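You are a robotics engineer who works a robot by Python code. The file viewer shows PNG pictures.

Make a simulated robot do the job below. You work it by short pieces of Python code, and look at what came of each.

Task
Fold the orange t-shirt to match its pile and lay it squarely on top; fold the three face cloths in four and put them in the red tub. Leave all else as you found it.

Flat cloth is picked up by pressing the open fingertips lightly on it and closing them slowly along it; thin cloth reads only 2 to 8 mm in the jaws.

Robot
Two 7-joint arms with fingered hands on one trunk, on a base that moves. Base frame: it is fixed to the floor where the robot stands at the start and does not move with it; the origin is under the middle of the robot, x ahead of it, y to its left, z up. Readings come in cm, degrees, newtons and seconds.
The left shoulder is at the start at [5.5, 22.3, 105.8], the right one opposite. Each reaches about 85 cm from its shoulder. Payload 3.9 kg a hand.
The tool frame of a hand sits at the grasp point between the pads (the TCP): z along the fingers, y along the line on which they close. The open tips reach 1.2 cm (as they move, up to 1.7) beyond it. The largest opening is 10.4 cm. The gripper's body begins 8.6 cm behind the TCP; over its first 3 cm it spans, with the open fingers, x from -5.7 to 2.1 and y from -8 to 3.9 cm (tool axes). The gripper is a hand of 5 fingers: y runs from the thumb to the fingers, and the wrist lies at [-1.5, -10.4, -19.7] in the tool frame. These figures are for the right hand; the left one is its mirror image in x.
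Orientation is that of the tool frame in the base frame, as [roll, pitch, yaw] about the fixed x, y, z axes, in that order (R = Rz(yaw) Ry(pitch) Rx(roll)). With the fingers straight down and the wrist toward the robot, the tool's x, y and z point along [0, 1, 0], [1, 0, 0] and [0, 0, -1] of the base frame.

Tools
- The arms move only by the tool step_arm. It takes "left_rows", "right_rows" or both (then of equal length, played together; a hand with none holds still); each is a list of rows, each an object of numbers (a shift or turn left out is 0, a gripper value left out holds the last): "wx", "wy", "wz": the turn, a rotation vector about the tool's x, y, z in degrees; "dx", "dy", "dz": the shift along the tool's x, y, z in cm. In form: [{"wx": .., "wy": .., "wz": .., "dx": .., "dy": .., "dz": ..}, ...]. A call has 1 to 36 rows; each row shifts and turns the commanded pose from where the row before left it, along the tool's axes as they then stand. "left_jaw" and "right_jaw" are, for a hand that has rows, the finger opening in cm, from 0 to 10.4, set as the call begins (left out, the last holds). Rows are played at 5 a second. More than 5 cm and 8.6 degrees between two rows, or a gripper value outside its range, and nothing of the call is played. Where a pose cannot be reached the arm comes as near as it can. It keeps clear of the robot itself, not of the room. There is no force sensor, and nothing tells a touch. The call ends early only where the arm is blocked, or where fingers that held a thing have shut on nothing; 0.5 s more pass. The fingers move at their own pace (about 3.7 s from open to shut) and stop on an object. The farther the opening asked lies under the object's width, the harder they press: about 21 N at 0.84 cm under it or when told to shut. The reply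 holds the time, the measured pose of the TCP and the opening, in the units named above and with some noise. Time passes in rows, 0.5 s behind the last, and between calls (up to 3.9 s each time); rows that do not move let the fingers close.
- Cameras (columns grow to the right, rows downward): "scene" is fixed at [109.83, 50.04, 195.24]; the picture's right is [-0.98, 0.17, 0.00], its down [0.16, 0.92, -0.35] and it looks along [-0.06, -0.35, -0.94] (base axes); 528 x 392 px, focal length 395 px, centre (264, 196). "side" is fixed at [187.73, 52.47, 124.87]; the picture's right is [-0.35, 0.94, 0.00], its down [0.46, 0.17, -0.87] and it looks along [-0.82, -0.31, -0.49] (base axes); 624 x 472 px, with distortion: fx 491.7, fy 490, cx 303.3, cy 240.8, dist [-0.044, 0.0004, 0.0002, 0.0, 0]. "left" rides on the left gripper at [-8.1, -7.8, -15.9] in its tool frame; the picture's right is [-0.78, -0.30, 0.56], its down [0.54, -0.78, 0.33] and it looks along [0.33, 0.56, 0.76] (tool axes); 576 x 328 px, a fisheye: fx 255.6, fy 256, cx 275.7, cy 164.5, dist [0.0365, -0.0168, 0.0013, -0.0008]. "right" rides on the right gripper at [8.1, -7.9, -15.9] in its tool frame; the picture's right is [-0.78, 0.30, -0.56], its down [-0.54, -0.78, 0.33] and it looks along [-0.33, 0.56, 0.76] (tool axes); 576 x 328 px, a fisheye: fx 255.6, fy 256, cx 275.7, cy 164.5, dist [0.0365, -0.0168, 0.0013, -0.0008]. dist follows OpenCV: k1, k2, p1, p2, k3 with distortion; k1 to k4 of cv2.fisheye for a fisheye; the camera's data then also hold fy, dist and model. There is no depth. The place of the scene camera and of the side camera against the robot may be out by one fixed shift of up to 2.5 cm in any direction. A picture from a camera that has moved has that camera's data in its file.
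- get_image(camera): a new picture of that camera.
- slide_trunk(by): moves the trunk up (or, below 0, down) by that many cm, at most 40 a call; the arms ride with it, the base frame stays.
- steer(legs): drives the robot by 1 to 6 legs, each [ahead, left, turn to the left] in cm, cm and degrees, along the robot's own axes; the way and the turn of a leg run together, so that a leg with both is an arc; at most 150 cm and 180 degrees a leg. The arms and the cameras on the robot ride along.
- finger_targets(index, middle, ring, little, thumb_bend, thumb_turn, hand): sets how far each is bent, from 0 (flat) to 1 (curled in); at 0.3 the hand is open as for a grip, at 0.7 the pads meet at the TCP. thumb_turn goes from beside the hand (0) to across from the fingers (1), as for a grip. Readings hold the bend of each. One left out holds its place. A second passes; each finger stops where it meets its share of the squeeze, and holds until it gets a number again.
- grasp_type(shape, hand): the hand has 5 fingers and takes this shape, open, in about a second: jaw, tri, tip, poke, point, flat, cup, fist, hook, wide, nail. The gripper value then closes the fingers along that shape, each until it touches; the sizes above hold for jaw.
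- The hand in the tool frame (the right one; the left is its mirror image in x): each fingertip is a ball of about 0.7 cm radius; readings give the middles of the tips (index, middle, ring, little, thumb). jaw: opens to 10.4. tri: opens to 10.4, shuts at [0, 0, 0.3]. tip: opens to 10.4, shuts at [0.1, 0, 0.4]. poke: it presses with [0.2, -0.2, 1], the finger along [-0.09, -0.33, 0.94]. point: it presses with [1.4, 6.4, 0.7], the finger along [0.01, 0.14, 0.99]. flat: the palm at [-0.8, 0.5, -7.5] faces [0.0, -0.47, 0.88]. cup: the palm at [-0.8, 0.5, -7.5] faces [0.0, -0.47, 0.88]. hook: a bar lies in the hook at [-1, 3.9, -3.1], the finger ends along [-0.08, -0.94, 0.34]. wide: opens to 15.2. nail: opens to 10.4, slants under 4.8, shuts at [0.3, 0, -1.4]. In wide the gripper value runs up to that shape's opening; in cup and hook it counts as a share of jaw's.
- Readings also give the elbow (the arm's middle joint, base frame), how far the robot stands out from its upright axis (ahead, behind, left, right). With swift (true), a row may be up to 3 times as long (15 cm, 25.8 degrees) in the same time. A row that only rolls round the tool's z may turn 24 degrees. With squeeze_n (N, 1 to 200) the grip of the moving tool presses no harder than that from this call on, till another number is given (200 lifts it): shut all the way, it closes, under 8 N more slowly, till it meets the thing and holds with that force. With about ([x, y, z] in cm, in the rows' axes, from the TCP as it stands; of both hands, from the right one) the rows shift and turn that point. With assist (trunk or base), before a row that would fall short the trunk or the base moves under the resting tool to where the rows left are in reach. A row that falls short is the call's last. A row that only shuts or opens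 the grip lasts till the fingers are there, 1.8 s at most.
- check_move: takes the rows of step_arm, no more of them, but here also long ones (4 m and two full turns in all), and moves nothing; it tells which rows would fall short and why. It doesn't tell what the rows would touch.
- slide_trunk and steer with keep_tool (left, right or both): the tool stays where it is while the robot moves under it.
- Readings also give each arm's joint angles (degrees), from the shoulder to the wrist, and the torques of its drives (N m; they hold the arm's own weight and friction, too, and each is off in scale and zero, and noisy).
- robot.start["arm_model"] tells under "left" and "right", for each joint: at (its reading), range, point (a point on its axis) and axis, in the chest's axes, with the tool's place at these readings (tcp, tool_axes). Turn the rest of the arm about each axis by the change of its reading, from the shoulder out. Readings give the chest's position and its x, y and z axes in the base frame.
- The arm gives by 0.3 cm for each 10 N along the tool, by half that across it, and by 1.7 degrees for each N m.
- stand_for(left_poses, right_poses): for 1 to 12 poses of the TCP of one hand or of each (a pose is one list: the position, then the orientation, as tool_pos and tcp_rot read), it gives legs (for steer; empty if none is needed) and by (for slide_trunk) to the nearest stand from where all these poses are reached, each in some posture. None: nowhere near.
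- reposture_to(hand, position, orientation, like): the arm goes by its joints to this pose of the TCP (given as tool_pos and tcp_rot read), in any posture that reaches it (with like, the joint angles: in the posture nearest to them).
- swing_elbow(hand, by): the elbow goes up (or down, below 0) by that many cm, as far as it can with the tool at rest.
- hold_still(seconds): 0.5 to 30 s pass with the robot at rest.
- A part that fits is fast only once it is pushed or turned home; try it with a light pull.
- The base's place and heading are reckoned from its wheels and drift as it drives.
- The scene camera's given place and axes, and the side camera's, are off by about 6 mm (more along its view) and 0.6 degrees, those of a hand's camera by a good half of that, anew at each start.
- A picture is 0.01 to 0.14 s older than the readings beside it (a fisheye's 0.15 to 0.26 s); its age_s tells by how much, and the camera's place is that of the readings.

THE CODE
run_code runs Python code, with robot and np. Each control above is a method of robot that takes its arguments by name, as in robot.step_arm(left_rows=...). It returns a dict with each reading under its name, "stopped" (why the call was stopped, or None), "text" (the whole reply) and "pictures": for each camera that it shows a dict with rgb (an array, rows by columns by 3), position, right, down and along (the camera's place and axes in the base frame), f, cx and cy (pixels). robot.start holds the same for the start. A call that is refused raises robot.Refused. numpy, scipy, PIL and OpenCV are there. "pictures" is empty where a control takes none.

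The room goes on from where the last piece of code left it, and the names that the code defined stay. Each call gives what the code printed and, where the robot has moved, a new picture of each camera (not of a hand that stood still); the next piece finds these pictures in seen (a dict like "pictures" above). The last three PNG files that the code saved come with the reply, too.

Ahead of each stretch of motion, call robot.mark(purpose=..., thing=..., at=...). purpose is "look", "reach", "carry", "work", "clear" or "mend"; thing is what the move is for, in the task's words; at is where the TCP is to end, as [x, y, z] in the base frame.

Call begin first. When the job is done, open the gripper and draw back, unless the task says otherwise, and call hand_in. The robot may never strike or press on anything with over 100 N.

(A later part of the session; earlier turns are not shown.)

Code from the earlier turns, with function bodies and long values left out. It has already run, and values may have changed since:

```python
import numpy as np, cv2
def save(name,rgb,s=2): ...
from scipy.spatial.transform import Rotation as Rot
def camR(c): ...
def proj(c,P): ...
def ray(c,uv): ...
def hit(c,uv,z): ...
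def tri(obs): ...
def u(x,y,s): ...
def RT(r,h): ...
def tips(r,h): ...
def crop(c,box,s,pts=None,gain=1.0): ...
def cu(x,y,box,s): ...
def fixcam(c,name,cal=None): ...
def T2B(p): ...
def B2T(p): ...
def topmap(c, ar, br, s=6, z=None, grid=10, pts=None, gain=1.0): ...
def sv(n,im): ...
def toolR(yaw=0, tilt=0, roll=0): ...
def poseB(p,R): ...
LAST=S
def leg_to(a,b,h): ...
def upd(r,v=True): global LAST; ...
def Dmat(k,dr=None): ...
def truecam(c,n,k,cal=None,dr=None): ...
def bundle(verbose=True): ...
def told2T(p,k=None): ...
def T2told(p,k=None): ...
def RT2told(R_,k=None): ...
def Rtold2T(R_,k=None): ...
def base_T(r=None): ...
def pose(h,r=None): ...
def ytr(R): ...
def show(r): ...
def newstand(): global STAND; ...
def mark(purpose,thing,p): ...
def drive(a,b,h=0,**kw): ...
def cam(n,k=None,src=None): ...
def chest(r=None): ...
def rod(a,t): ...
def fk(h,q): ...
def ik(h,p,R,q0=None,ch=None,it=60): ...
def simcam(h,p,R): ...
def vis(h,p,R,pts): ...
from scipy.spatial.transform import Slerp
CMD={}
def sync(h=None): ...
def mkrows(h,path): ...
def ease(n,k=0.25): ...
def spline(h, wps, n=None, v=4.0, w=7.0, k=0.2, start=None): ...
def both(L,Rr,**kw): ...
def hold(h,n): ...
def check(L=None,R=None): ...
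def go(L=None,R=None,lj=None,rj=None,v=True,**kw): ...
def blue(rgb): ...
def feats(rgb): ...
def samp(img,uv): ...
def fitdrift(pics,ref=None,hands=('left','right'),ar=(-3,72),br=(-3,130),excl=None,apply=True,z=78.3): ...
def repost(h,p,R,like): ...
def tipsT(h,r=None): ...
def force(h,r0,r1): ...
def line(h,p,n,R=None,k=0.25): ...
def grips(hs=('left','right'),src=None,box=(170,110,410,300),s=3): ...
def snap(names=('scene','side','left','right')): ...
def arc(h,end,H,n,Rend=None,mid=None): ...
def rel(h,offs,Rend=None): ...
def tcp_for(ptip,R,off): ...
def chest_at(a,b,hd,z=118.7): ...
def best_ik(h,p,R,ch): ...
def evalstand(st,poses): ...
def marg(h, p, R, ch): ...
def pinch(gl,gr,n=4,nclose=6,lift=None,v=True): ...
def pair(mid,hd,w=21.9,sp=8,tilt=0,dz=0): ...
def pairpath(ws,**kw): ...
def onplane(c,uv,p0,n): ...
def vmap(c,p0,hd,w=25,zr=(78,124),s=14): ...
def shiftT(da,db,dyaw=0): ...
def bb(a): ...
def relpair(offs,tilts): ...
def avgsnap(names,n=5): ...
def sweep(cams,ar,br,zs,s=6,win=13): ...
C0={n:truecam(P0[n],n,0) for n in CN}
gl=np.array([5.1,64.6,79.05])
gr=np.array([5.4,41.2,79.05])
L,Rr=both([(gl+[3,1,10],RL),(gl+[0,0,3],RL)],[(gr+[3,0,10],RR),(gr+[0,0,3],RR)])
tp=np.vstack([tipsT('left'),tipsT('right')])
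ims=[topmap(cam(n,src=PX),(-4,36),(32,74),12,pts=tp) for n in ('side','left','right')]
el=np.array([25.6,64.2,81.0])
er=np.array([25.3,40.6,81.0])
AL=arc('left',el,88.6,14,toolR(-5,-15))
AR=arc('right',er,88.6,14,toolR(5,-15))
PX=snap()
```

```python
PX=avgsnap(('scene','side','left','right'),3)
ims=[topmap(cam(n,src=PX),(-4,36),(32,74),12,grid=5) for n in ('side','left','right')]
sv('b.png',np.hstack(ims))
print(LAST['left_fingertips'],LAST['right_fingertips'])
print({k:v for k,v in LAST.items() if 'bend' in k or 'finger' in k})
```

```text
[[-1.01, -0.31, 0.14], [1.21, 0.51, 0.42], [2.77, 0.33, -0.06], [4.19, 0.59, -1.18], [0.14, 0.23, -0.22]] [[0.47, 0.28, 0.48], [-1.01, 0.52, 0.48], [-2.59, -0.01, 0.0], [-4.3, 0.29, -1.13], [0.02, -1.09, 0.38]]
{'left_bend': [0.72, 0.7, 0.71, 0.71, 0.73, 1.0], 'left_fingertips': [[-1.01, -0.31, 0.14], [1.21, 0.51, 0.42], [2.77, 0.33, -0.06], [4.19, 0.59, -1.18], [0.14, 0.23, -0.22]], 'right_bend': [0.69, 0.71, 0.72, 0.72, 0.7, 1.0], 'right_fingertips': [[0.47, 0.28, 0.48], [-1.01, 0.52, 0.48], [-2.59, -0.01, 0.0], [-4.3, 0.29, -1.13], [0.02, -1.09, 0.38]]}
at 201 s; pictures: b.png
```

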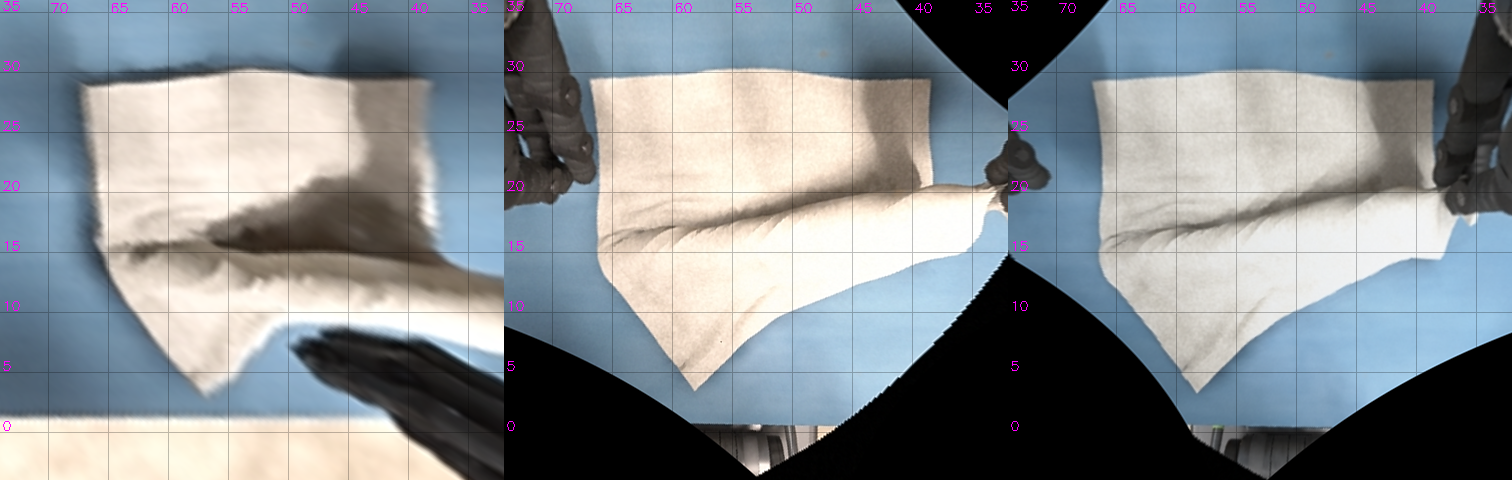

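```python
RL=toolR(20); g=np.array([7.35,58.3,79.05])
mark('mend','white face cloth',g)
L=spline('left',[(np.array([11,61,86.]),toolR(10,-3)),(g+[0,0,2.6],RL)],v=3.5)
print(len(L),check(L))
r=go(L,None,3.1,None)
PX=snap()
tp=tipsT('left');print(tp.round(2))
ims=[topmap(cam(n,src=PX),(-4,26),(44,74),16,pts=tp,grid=5) for n in ('left','right')]
sv('a.png',np.hstack(ims))
```

```text
5 every row is in reach
left fingertips at the last pose, as now bent (base frame): [[89.3, 22.8, 81.4], [90.8, 24.7, 81.2], [91.1, 26.1, 81.6], [91.8, 27.5, 82.8], [90.2, 23.7, 81.8]]
t 202.6 stopped None base [-25.9  54.5  -0.5] chest z 118.92
  left [ 7.4  58.3  81.57] [20. -0.  0.] w 2.92 q [26.2, 16.0, -65.8, 122.7, -8.9, -114.8, 80.9] elb [-10.  84.  90.]
  right [17.91 40.8  88.5 ] [ 5.  -8.6  0.2] w 0.0 q [92.0, 41.7, -108.3, 116.6, 52.7, -66.4, 80.6] elb [  1.  11. 118.]
[[ 9.73 58.56 81.18]
 [ 9.16 60.14 81.13]
 [ 8.55 61.71 81.56]
 [ 8.26 63.1  82.79]
 [ 5.14 57.6  81.2 ]]
at 203 s; pictures: scene, left, side, a.png
```

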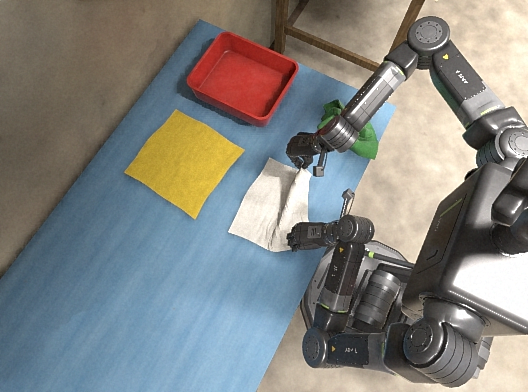

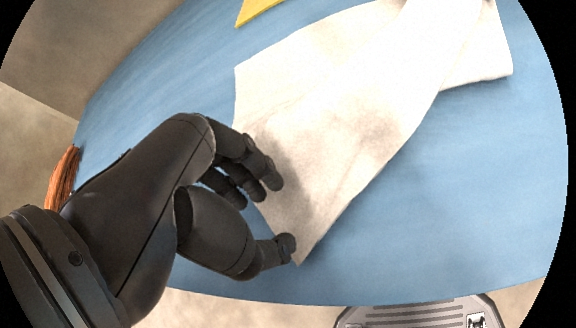

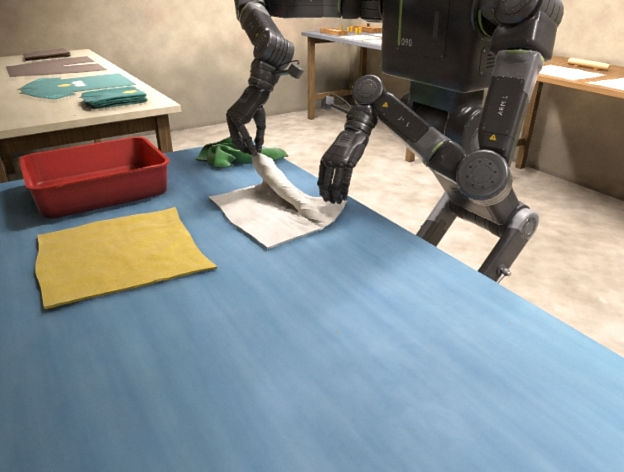

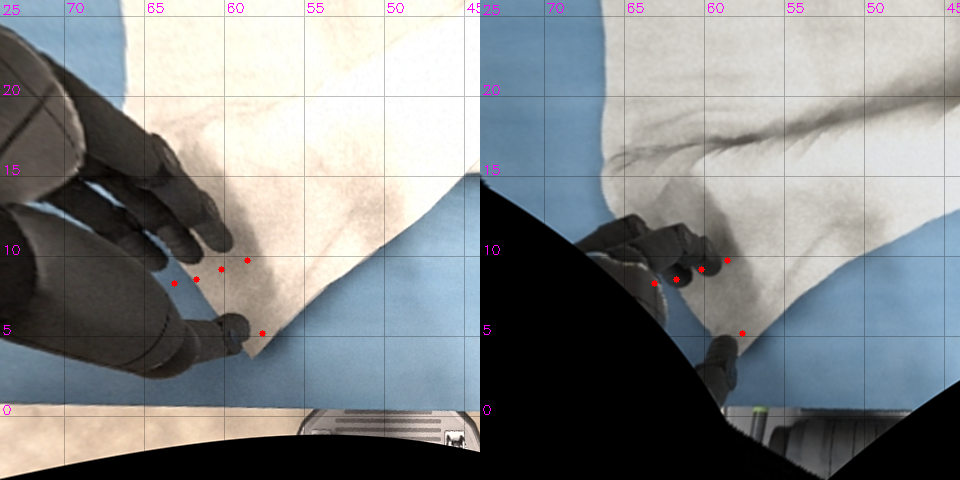

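```python
g=np.array([7.45,58.5,79.05])
r=pinch(g,None,n=3,nclose=4)
PX=snap(('left','right','side'))
sv('a.png',grips(src=PX))
```

```text
off left [ 0.09 -0.02  0.36]
left press [ 0.09 -0.02  0.36] [[9.79, 58.65, 79.08], [9.19, 60.28, 79.0], [5.28, 57.78, 79.04]]
  off left [ 0.09 -0.04  0.39]
left shut 0.0 [[-0.64, 0.29, 0.37], [1.13, 0.48, 0.33], [2.73, -0.03, 0.05], [4.21, 0.24, -1.3], [0.0, -1.07, 0.32]]
at 206 s; pictures: scene, left, side, a.png
```

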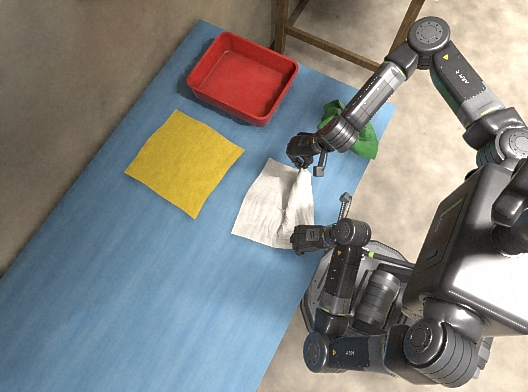

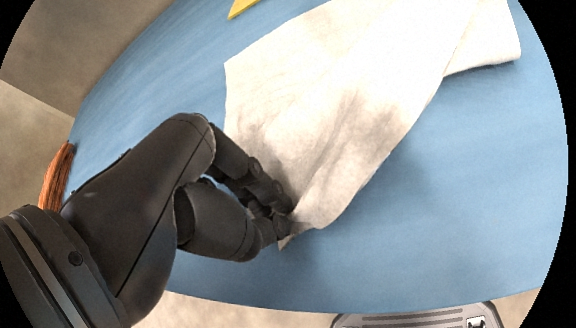

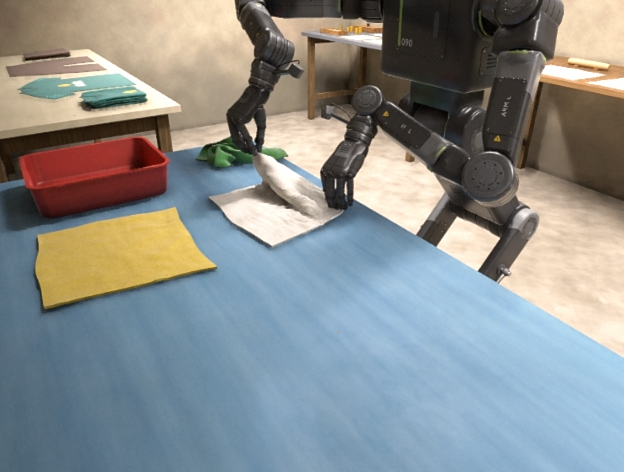

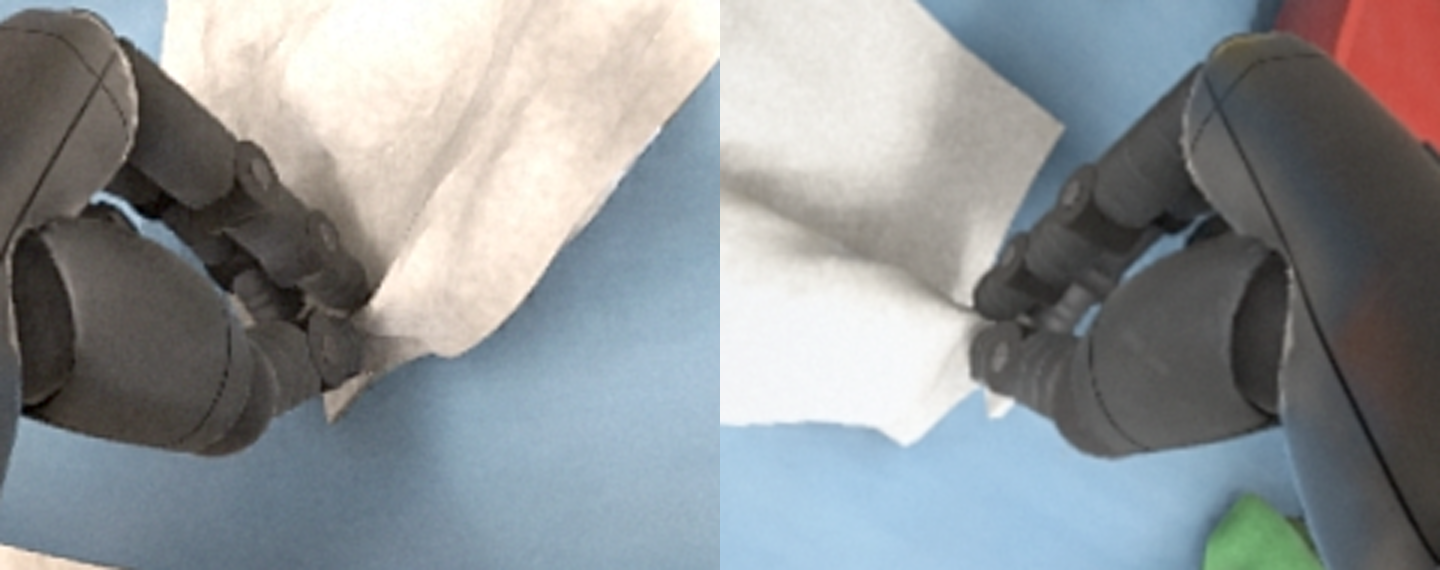

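```python
mark('work','white face cloth',el)
L=spline('left',[(np.array([8.3,59.3,82.5]),toolR(16,-1)),(np.array([12.5,62.3,87.0]),toolR(5,-5)),(np.array([17.9,64.1,88.5]),toolR(-5,-9))],v=2.8,w=6)
print(len(L),check(L))
r=go(L,None)
PX=snap()
sv('a.png',grips(src=PX))
sv('b.png',crop(cam('side',src=PX),(170,100,420,280),4))
ims=[topmap(cam(n,src=PX),(-4,36),(32,74),12,grid=5) for n in ('side','left','right')]
sv('c.png',np.hstack(ims))
```

```text
8 every row is in reach
left fingertips at the last pose, as now bent (base frame): [[101.5, 21.1, 88.0], [102.9, 22.3, 88.0], [103.7, 23.9, 88.4], [105.0, 24.6, 89.7], [101.0, 22.6, 88.4]]
t 208.5 stopped None base [-25.9  54.5  -0.5] chest z 118.86
  left [17.97 64.09 88.51] [-5.  -9.  -0.1] w 0.0 q [41.4, 26.9, -46.5, 115.7, 28.9, -100.7, 49.4] elb [-3. 90. 97.]
  right [17.91 40.9  88.5 ] [ 5.  -8.6  0.2] w 0.0 q [92.1, 41.7, -108.2, 116.7, 52.7, -66.4, 80.7] elb [  1.  11. 118.]
at 209 s; pictures: scene, left, side, a.png, b.png, c.png
```

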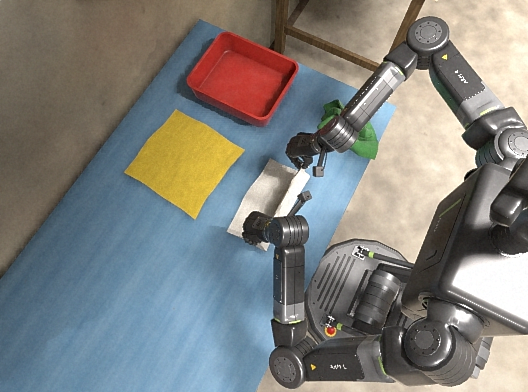

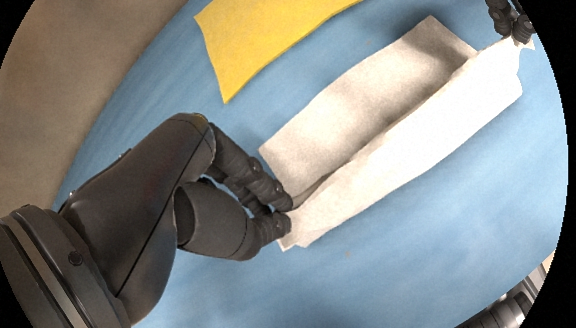

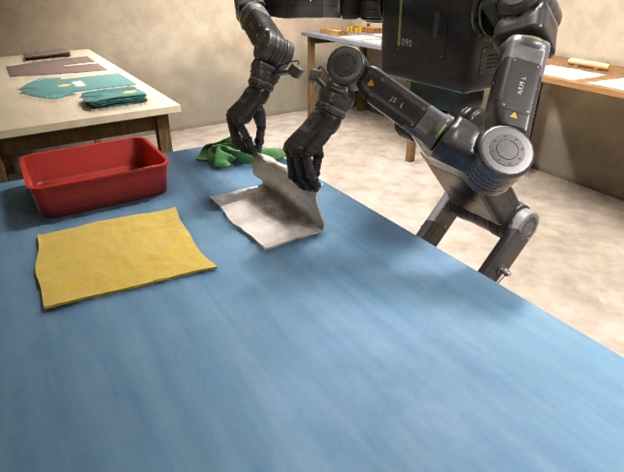

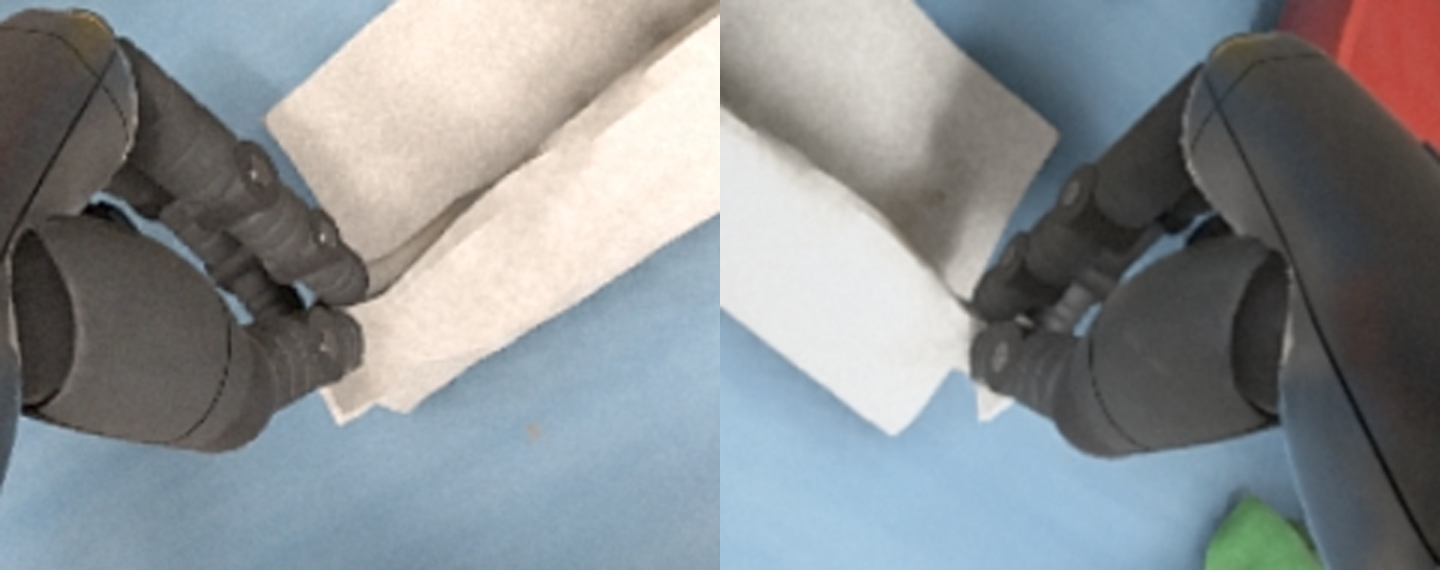

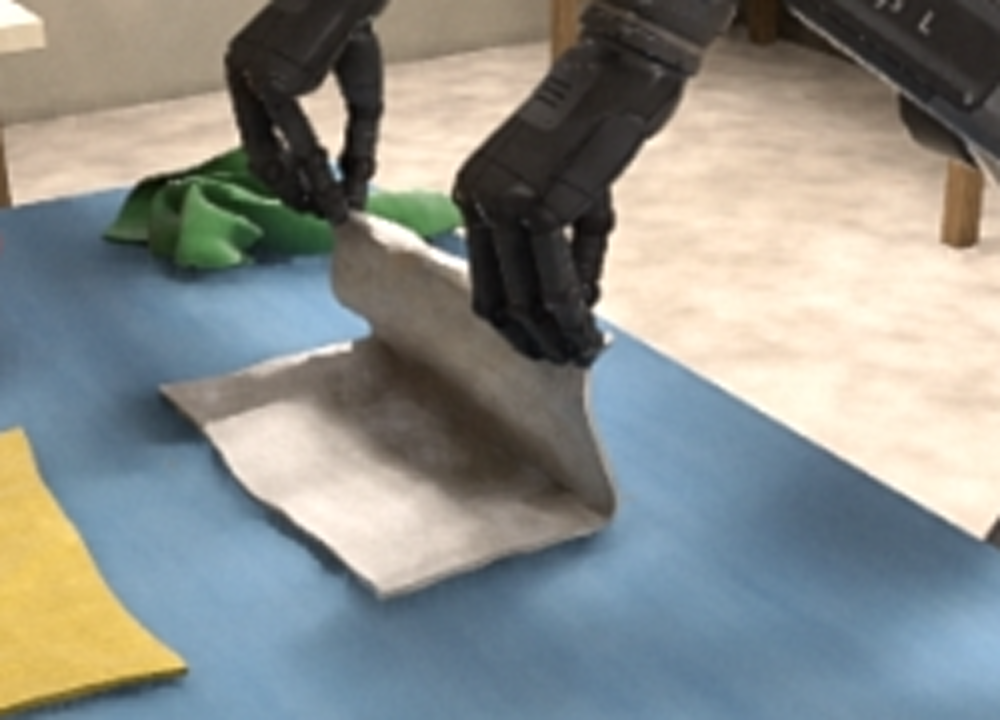

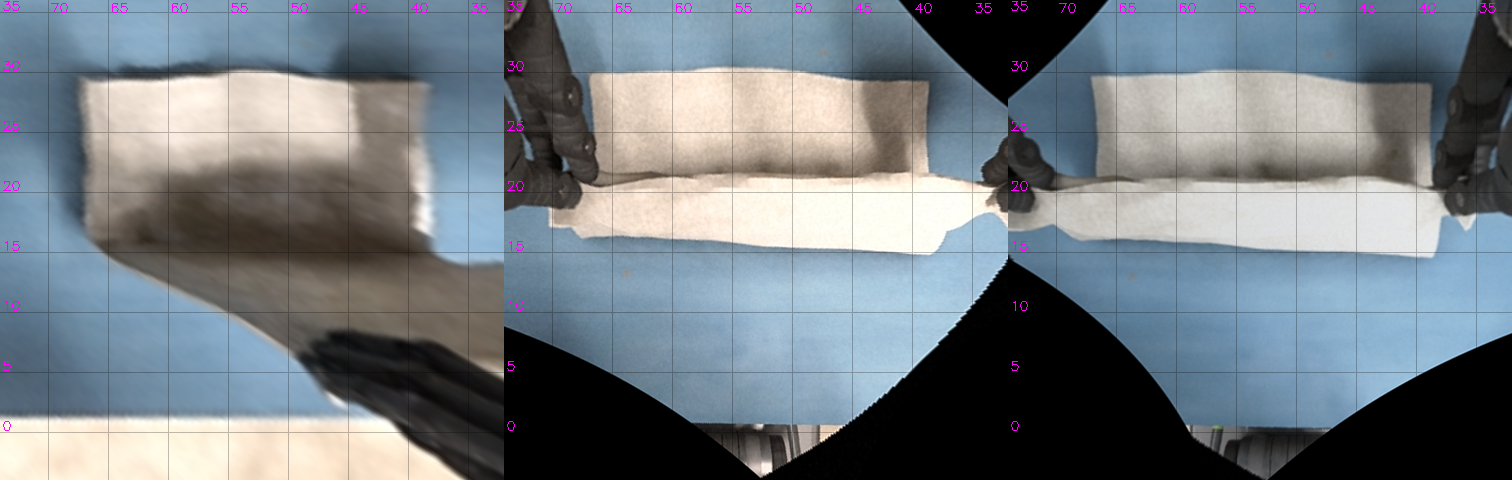

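```python
el=np.array([25.6,64.3,81.0]); er=np.array([25.5,40.7,81.0])
def down_path(h,e,R):
    p0,R0=CMD[h]; d=e-p0
    return [(p0+[d[0]*.45,d[1]*.45,d[2]*.16],Slerp([0,1],Rot.from_matrix([R0,R]))(.4).as_matrix()),(p0+[d[0]*.82,d[1]*.8,d[2]*.55],Slerp([0,1],Rot.from_matrix([R0,R]))(.8).as_matrix()),(e,R)]
L,Rr=both(down_path('left',el,toolR(-5,-22)),down_path('right',er,toolR(5,-22)),v=2.0)
print(len(L),check(L,Rr)[:200])
r=go(L,Rr)
PX=snap()
sv('a.png',grips(src=PX))
sv('b.png',crop(cam('side',src=PX),(170,100,420,280),4))
ims=[topmap(cam(n,src=PX),(6,36),(32,74),12,grid=5,z=79) for n in ('side','left','right')]
sv('c.png',np.hstack(ims))
```

```text
7 every row is in reach
left fingertips at the last pose, as now bent (base frame): [[107.6, 16.5, 80.4], [109.0, 17.8, 80.4], [109.9, 19.3, 80.9], [111.4, 19.9, 82.1], [107.3, 17.9, 81.1]]
right finger
t 210.5 stopped None base [-25.9  54.5  -0.5] chest z 118.9
  left [25.7  64.2  81.04] [ -5.2 -21.7  -0.3] w 0.0 q [47.7, 17.9, -47.1, 81.3, 34.8, -90.6, 35.7] elb [ 0. 85. 98.]
  right [25.55 40.81 80.94] [  5.  -22.1   0.1] w 0.0 q [84.5, 28.5, -107.4, 81.6, 73.4, -59.1, 55.0] elb [  5.  18. 114.]
at 211 s; pictures: scene, right, left, side, a.png, b.png, c.png
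```

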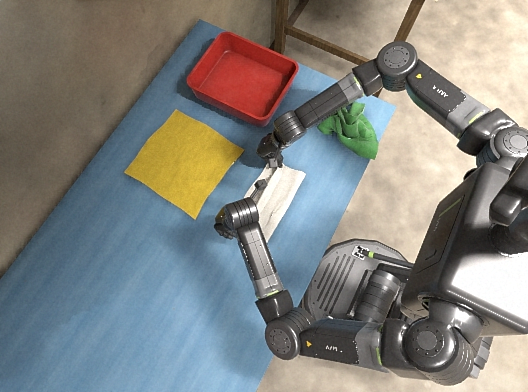

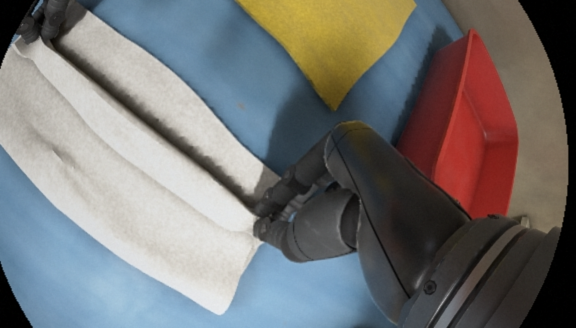

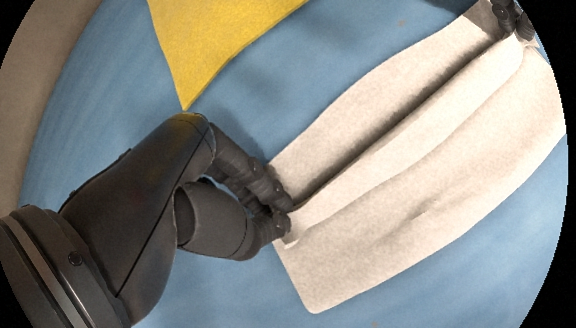

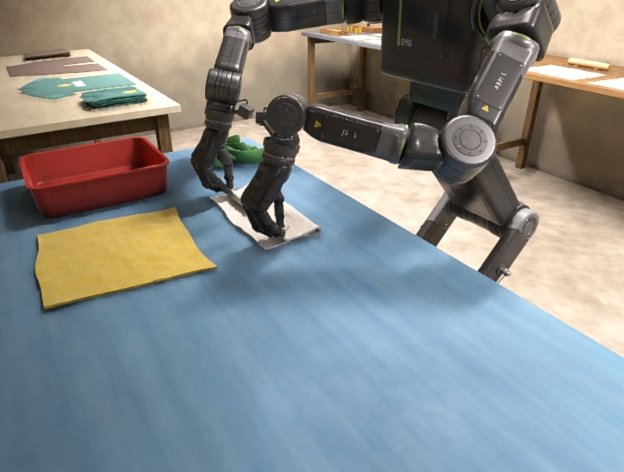

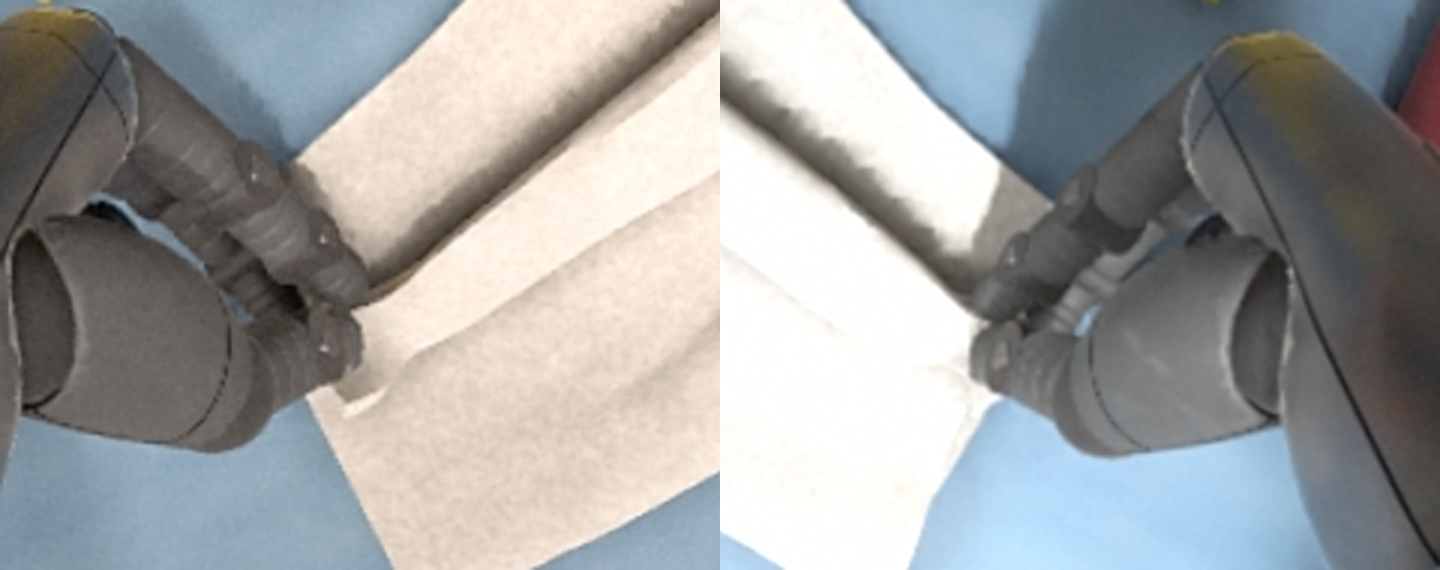

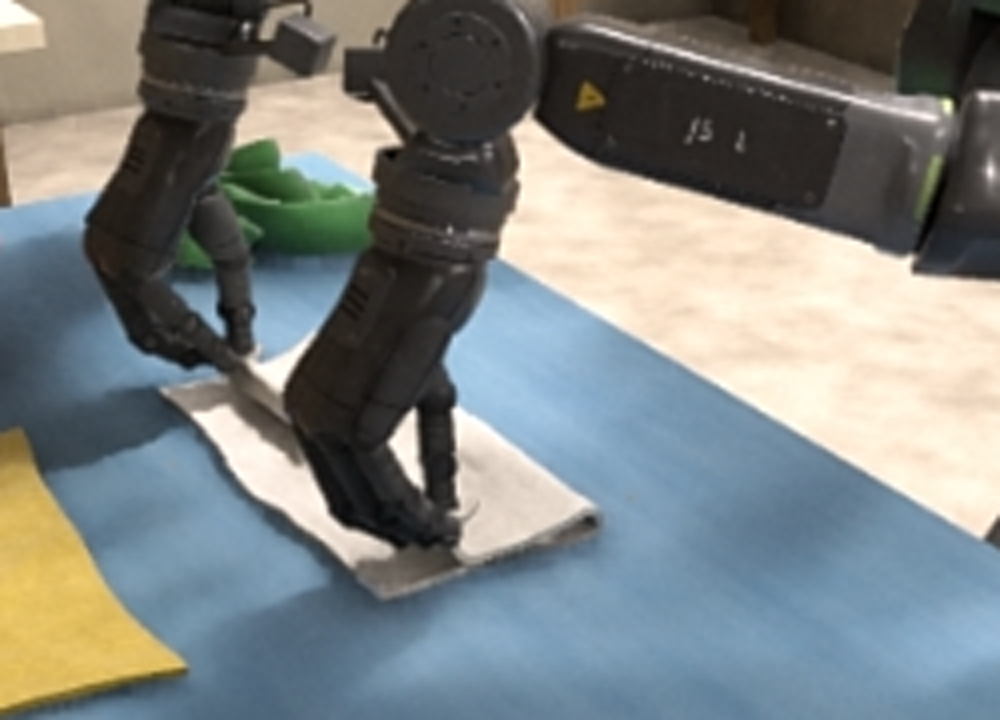

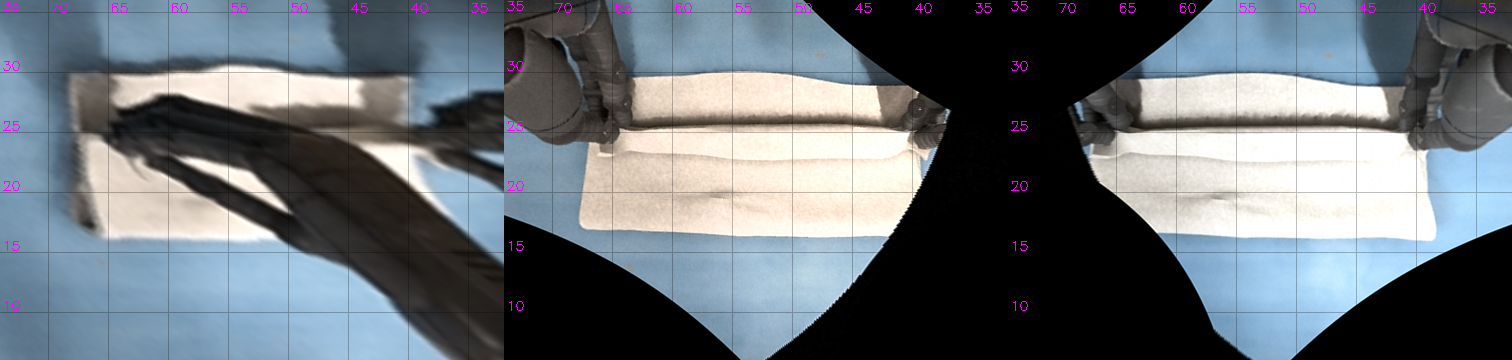

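```python
mark('clear','white face cloth',el+[0.6,0,4.5])
offs=[(0,0,0),(0,0,0.1),(0.1,0,0.6),(0.3,0,1.8),(0.5,0,3.4),(0.6,0,4.5)]
r=go(rel('left',offs,toolR(-5,-12)),rel('right',offs,toolR(5,-12)),3.5,3.5)
PX=snap()
sv('a.png',grips(src=PX))
sv('b.png',crop(cam('side',src=PX),(170,100,420,280),4))
ims=[topmap(cam(n,src=PX),(6,36),(32,74),12,grid=5,z=79) for n in ('side','left','right')]
sv('c.png',np.hstack(ims))
```

```text
t 213.6 stopped None base [-25.9  54.5  -0.5] chest z 118.82
  left [26.2  64.29 85.5 ] [ -5.  -12.1  -0. ] w 3.52 q [47.8, 21.9, -47.1, 93.0, 31.4, -90.7, 40.4] elb [-0. 87. 98.]
  right [26.08 40.75 85.55] [  4.9 -12.   -0.1] w 3.52 q [89.7, 33.6, -108.1, 93.8, 62.6, -58.6, 65.9] elb [  4.  15. 117.]
at 214 s; pictures: scene, right, left, side, a.png, b.png, c.png
```

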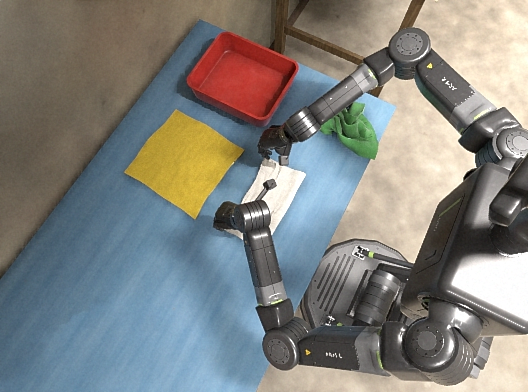

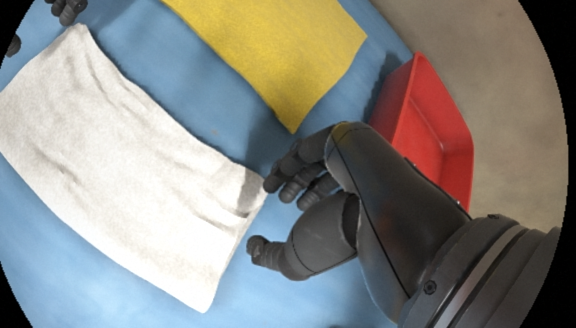

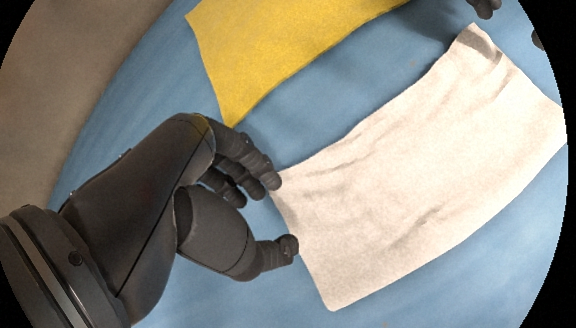

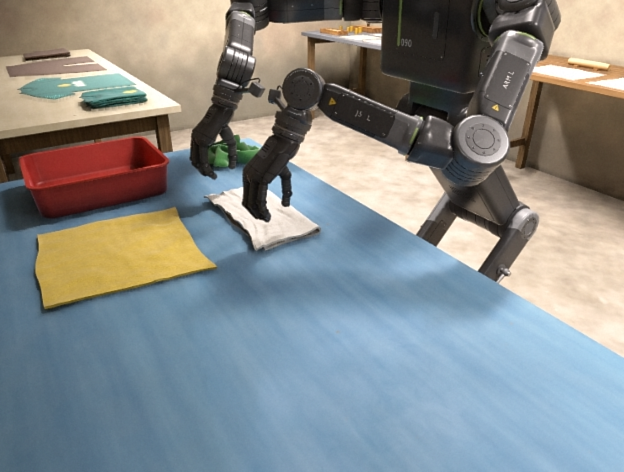

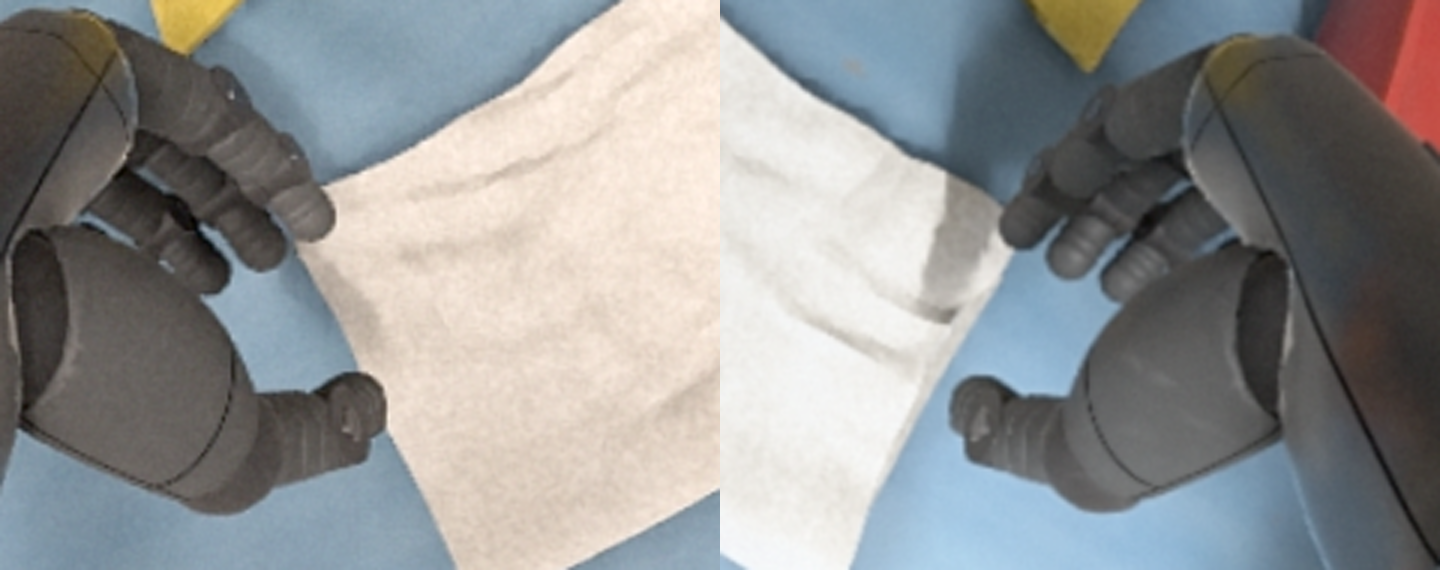

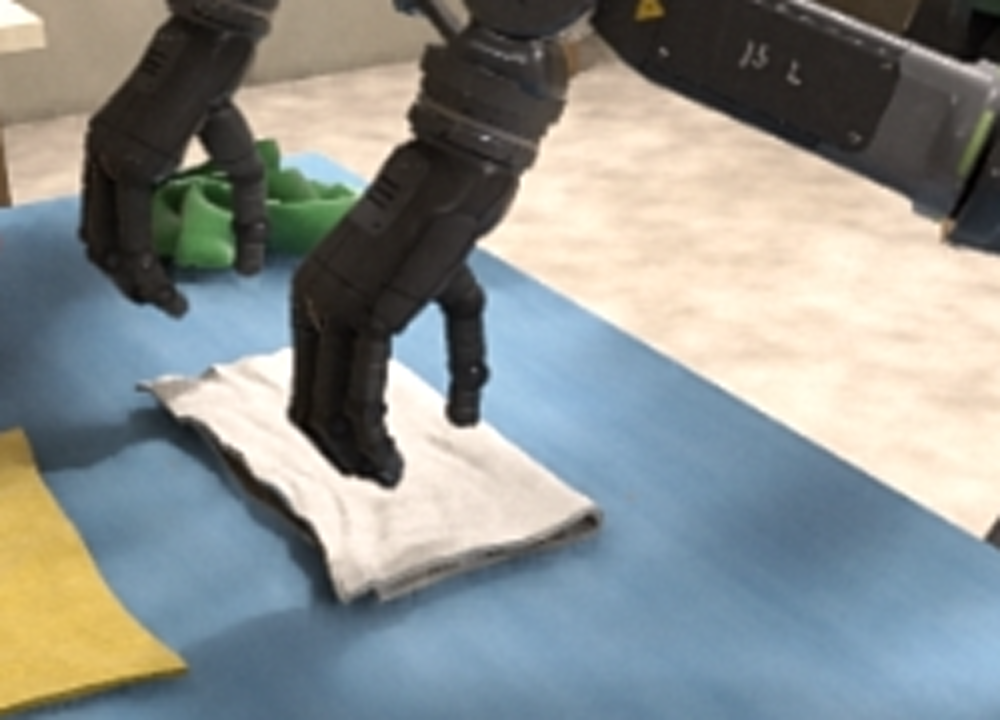

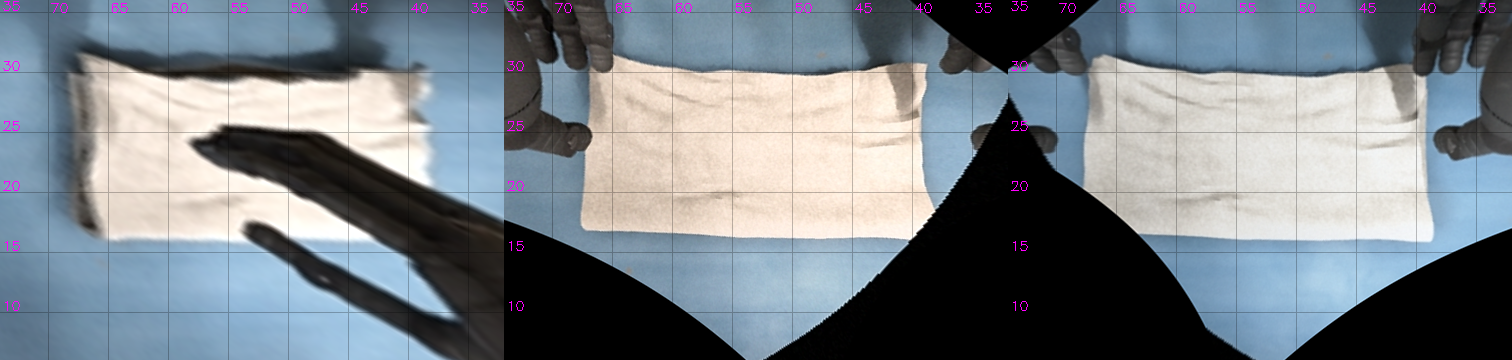

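```python
print([ (j['range']) for j in robot.start['arm_model']['right']['joints']] if 'joints' in robot.start['arm_model']['right'] else robot.start['arm_model']['right'])
PX=avgsnap(('scene','side','left','right'),3)
ims=[topmap(cam(n,src=PX),(12,36),(34,72),18,grid=2,z=79) for n in ('left','right')]
sv('c.png',np.hstack(ims))
g=np.array([23.3,42.6,79.15])
Rr=spline('right',[(np.array([24.5,41.5,86.5]),toolR(50,-3)),(g+[0,0,3],toolR(90))],w=8)
print(len(Rr),check(None,Rr)[:300])
```

```text
{'at': [2.26, 132.24, -5.9, 129.15, 78.89, -27.99, 61.52], 'range': [[-66.0, 170.0], [-23.0, 147.0], [-147.0, 147.0], [2.0, 144.0], [-164.0, 164.0], [-115.0, 115.0], [-172.0, 172.0]], 'point': [[3.83, -15.29, 0.05], [3.83, -22.24, 0.06], [3.56, -29.51, 6.66], [4.92, -46.61, 22.01], [13.79, -43.85, 18.64], [30.05, -35.34, 9.35], [34.0, -35.34, 5.53]], 'axis': [[-0.0001, -1.0, 0.0006], [-0.9992, 0.0001, -0.041], [-0.0276, -0.7399, 0.6722], [0.0725, 0.6692, 0.7395], [0.7905, 0.4135, -0.4517], [0.6107, -0.477, 0.6321], [0.7196, 0.0011, -0.6944]], 'slides': [False, False, False, False, False, False, False], 'tcp': [43.45, -33.82, -8.49], 'tool_axes': [[-0.0007, 1.0, 0.0008], [0.9876, 0.0006, 0.1568], [0.1568, 0.0009, -0.9876]]}
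13 every row is in reach
right fingertips at the last pose, as now bent (base frame): [[94.0, 3.8, 81.8], [95.3, 2.8, 81.8], [96.6, 1.8, 82.2], [97.9, 1.1, 83.4], [91.4, -0.5, 81.9]]
at 214 s; pictures: scene, side, c.png
```

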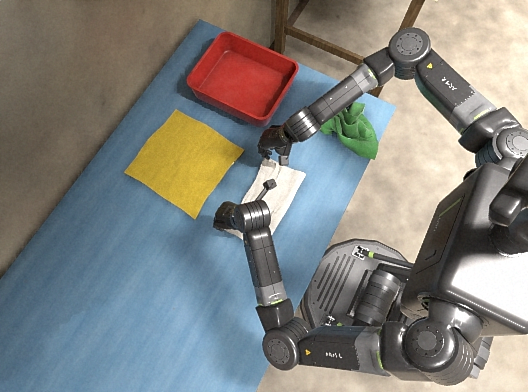

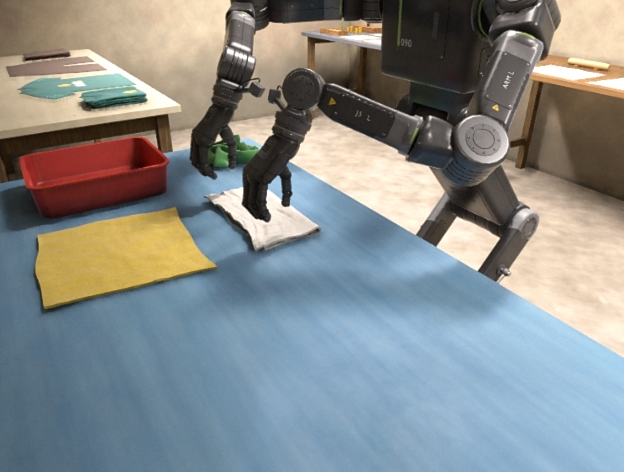

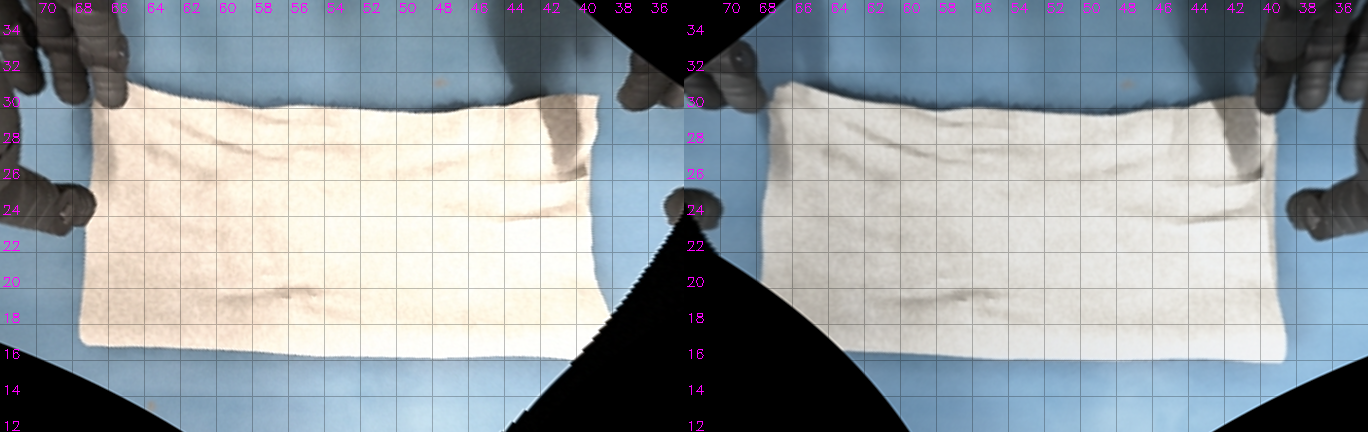

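```python
g=np.array([23.5,42.65,79.1]); RR=toolR(90)
Rr=spline('right',[(np.array([24.6,41.6,86.0]),toolR(50,-3)),(g+[0,0,3],RR)],w=8.3,k=0.1)
L=spline('left',[(np.array([28,68,90.]),toolR(-5,-4)),(np.array([33,81,94.]),toolR(-5,5))],n=len(Rr))
fut=Rr+[(g,RR),(np.array([23.5,50,87.]),toolR(90,-8)),(np.array([23.5,60,81.5]),toolR(90,-20))]
print(len(Rr),check(None,fut)[:200]); print(check(L,Rr)[:100])
q=None
for p,R in fut[-4:]:
    q,e,elb=ik('right',p,R,q); print(q.round(0),round(e,2),elb.round(0))
mark('reach','white face cloth',g)
r=go(L,Rr,None,3.0)
PX=snap()
tp=tipsT('right');print(tp.round(2))
ims=[topmap(cam(n,src=PX),(12,36),(34,72),16,grid=2,z=79,pts=tp) for n in ('side','right')]
sv('c.png',np.hstack(ims))
```

```text
13 every row is in reach
right fingertips at the last pose, as now bent (base frame): [[104.6, 17.3, 80.3], [106.0, 16.2, 80.3], [107.3, 15.4, 80.6], [108.9, 14.9, 81.7], [102.2, 13.2, 82.1]]
every row is in reach
left fingertips at the last pose, as now bent (base frame): [[125.6, 23.8, 93.
[ 77.  36. -97.  77. 116. -51. -65.] 0.0 [  3.  14. 111.]
[ 73.  34. -97.  73. 116. -49. -68.] 0.0 [  3.  15. 110.]
[  87.   24. -102.   79.  109.  -53.  -45.] 0.0 [  6.  20. 116.]
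[  84.   -1. -109.   58.  104.  -56.  -37.] 0.0 [  8.  34. 114.]
t 217.1 stopped None base [-25.9  54.5  -0.5] chest z 118.9
  left [32.99 81.04 93.98] [-5.2  4.8  0.1] w 3.52 q [47.1, 41.0, -33.3, 95.2, 39.4, -74.8, 25.0] elb [ -4.  97. 102.]
  right [23.58 42.65 82.1 ] [89.8 -0.   0. ] w 3.15 q [76.5, 35.7, -96.5, 77.1, 115.6, -50.6, -64.1] elb [  2.  14. 111.]
[[22.99 44.84 81.73]
 [24.72 44.83 81.7 ]
 [26.29 44.86 82.08]
 [27.91 45.12 83.26]
 [23.64 40.37 81.86]]
at 217 s; pictures: scene, right, left, side, c.png
```

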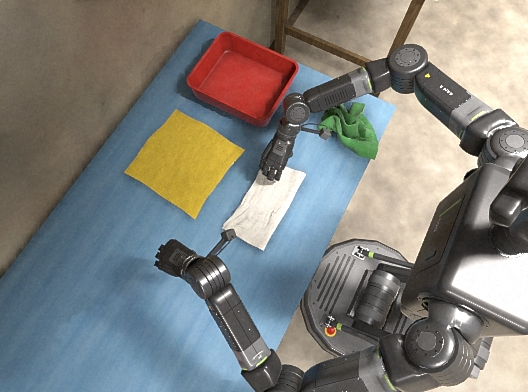

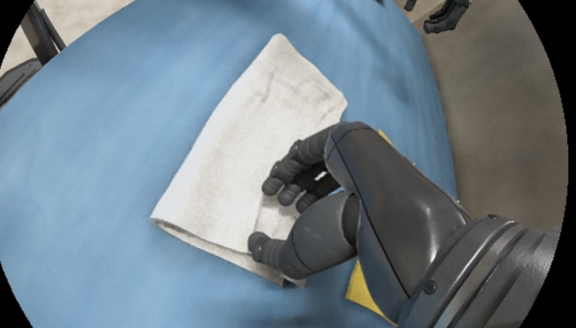

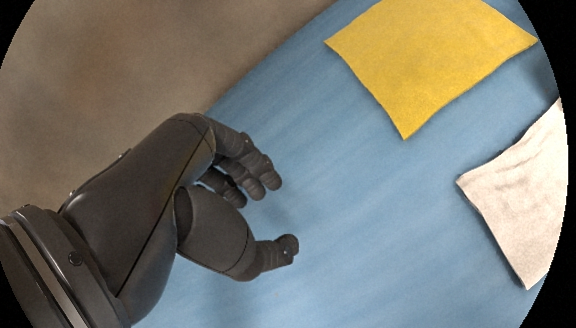

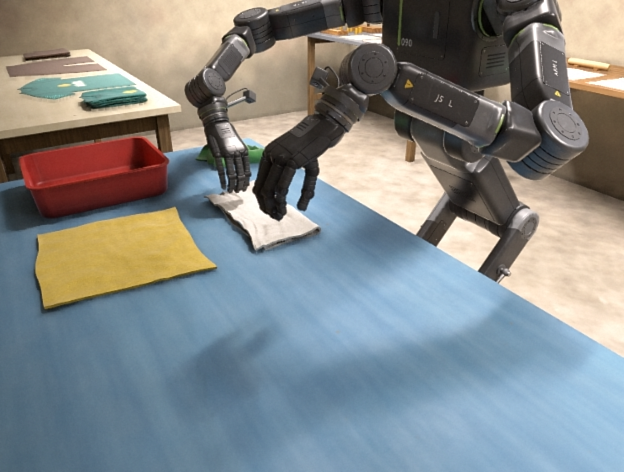

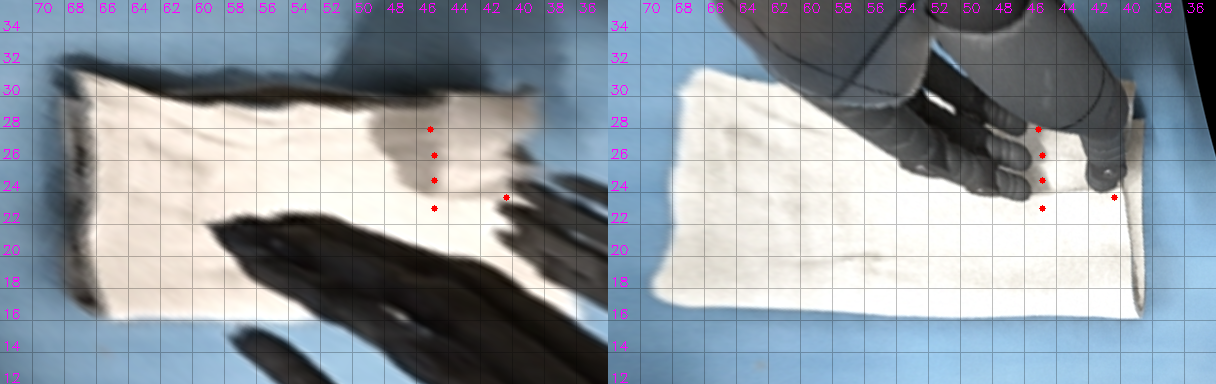

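```python
g=np.array([23.5,42.95,79.1])
r=pinch(None,g,n=3,nclose=4)
PX=snap()
sv('a.png',grips(('right',),src=PX,box=(120,20,410,320)))
ims=[topmap(cam(n,src=PX),(12,36),(34,72),16,grid=2,z=79) for n in ('side','left','right')]
sv('c.png',np.hstack(ims))
```

```text
off right [0.12 0.03 0.49]
right press [0.12 0.03 0.49] [[23.03, 45.17, 79.23], [24.68, 45.09, 79.28], [23.64, 40.53, 79.24]]
  off right [0.28 0.02 0.48]
right shut 0.0 [[0.73, 0.15, 0.48], [-1.01, -0.03, 0.26], [-2.82, 0.0, -0.02], [-4.26, 0.2, -1.21], [0.04, -1.31, 0.33]]
at 221 s; pictures: scene, right, side, a.png, c.png
```

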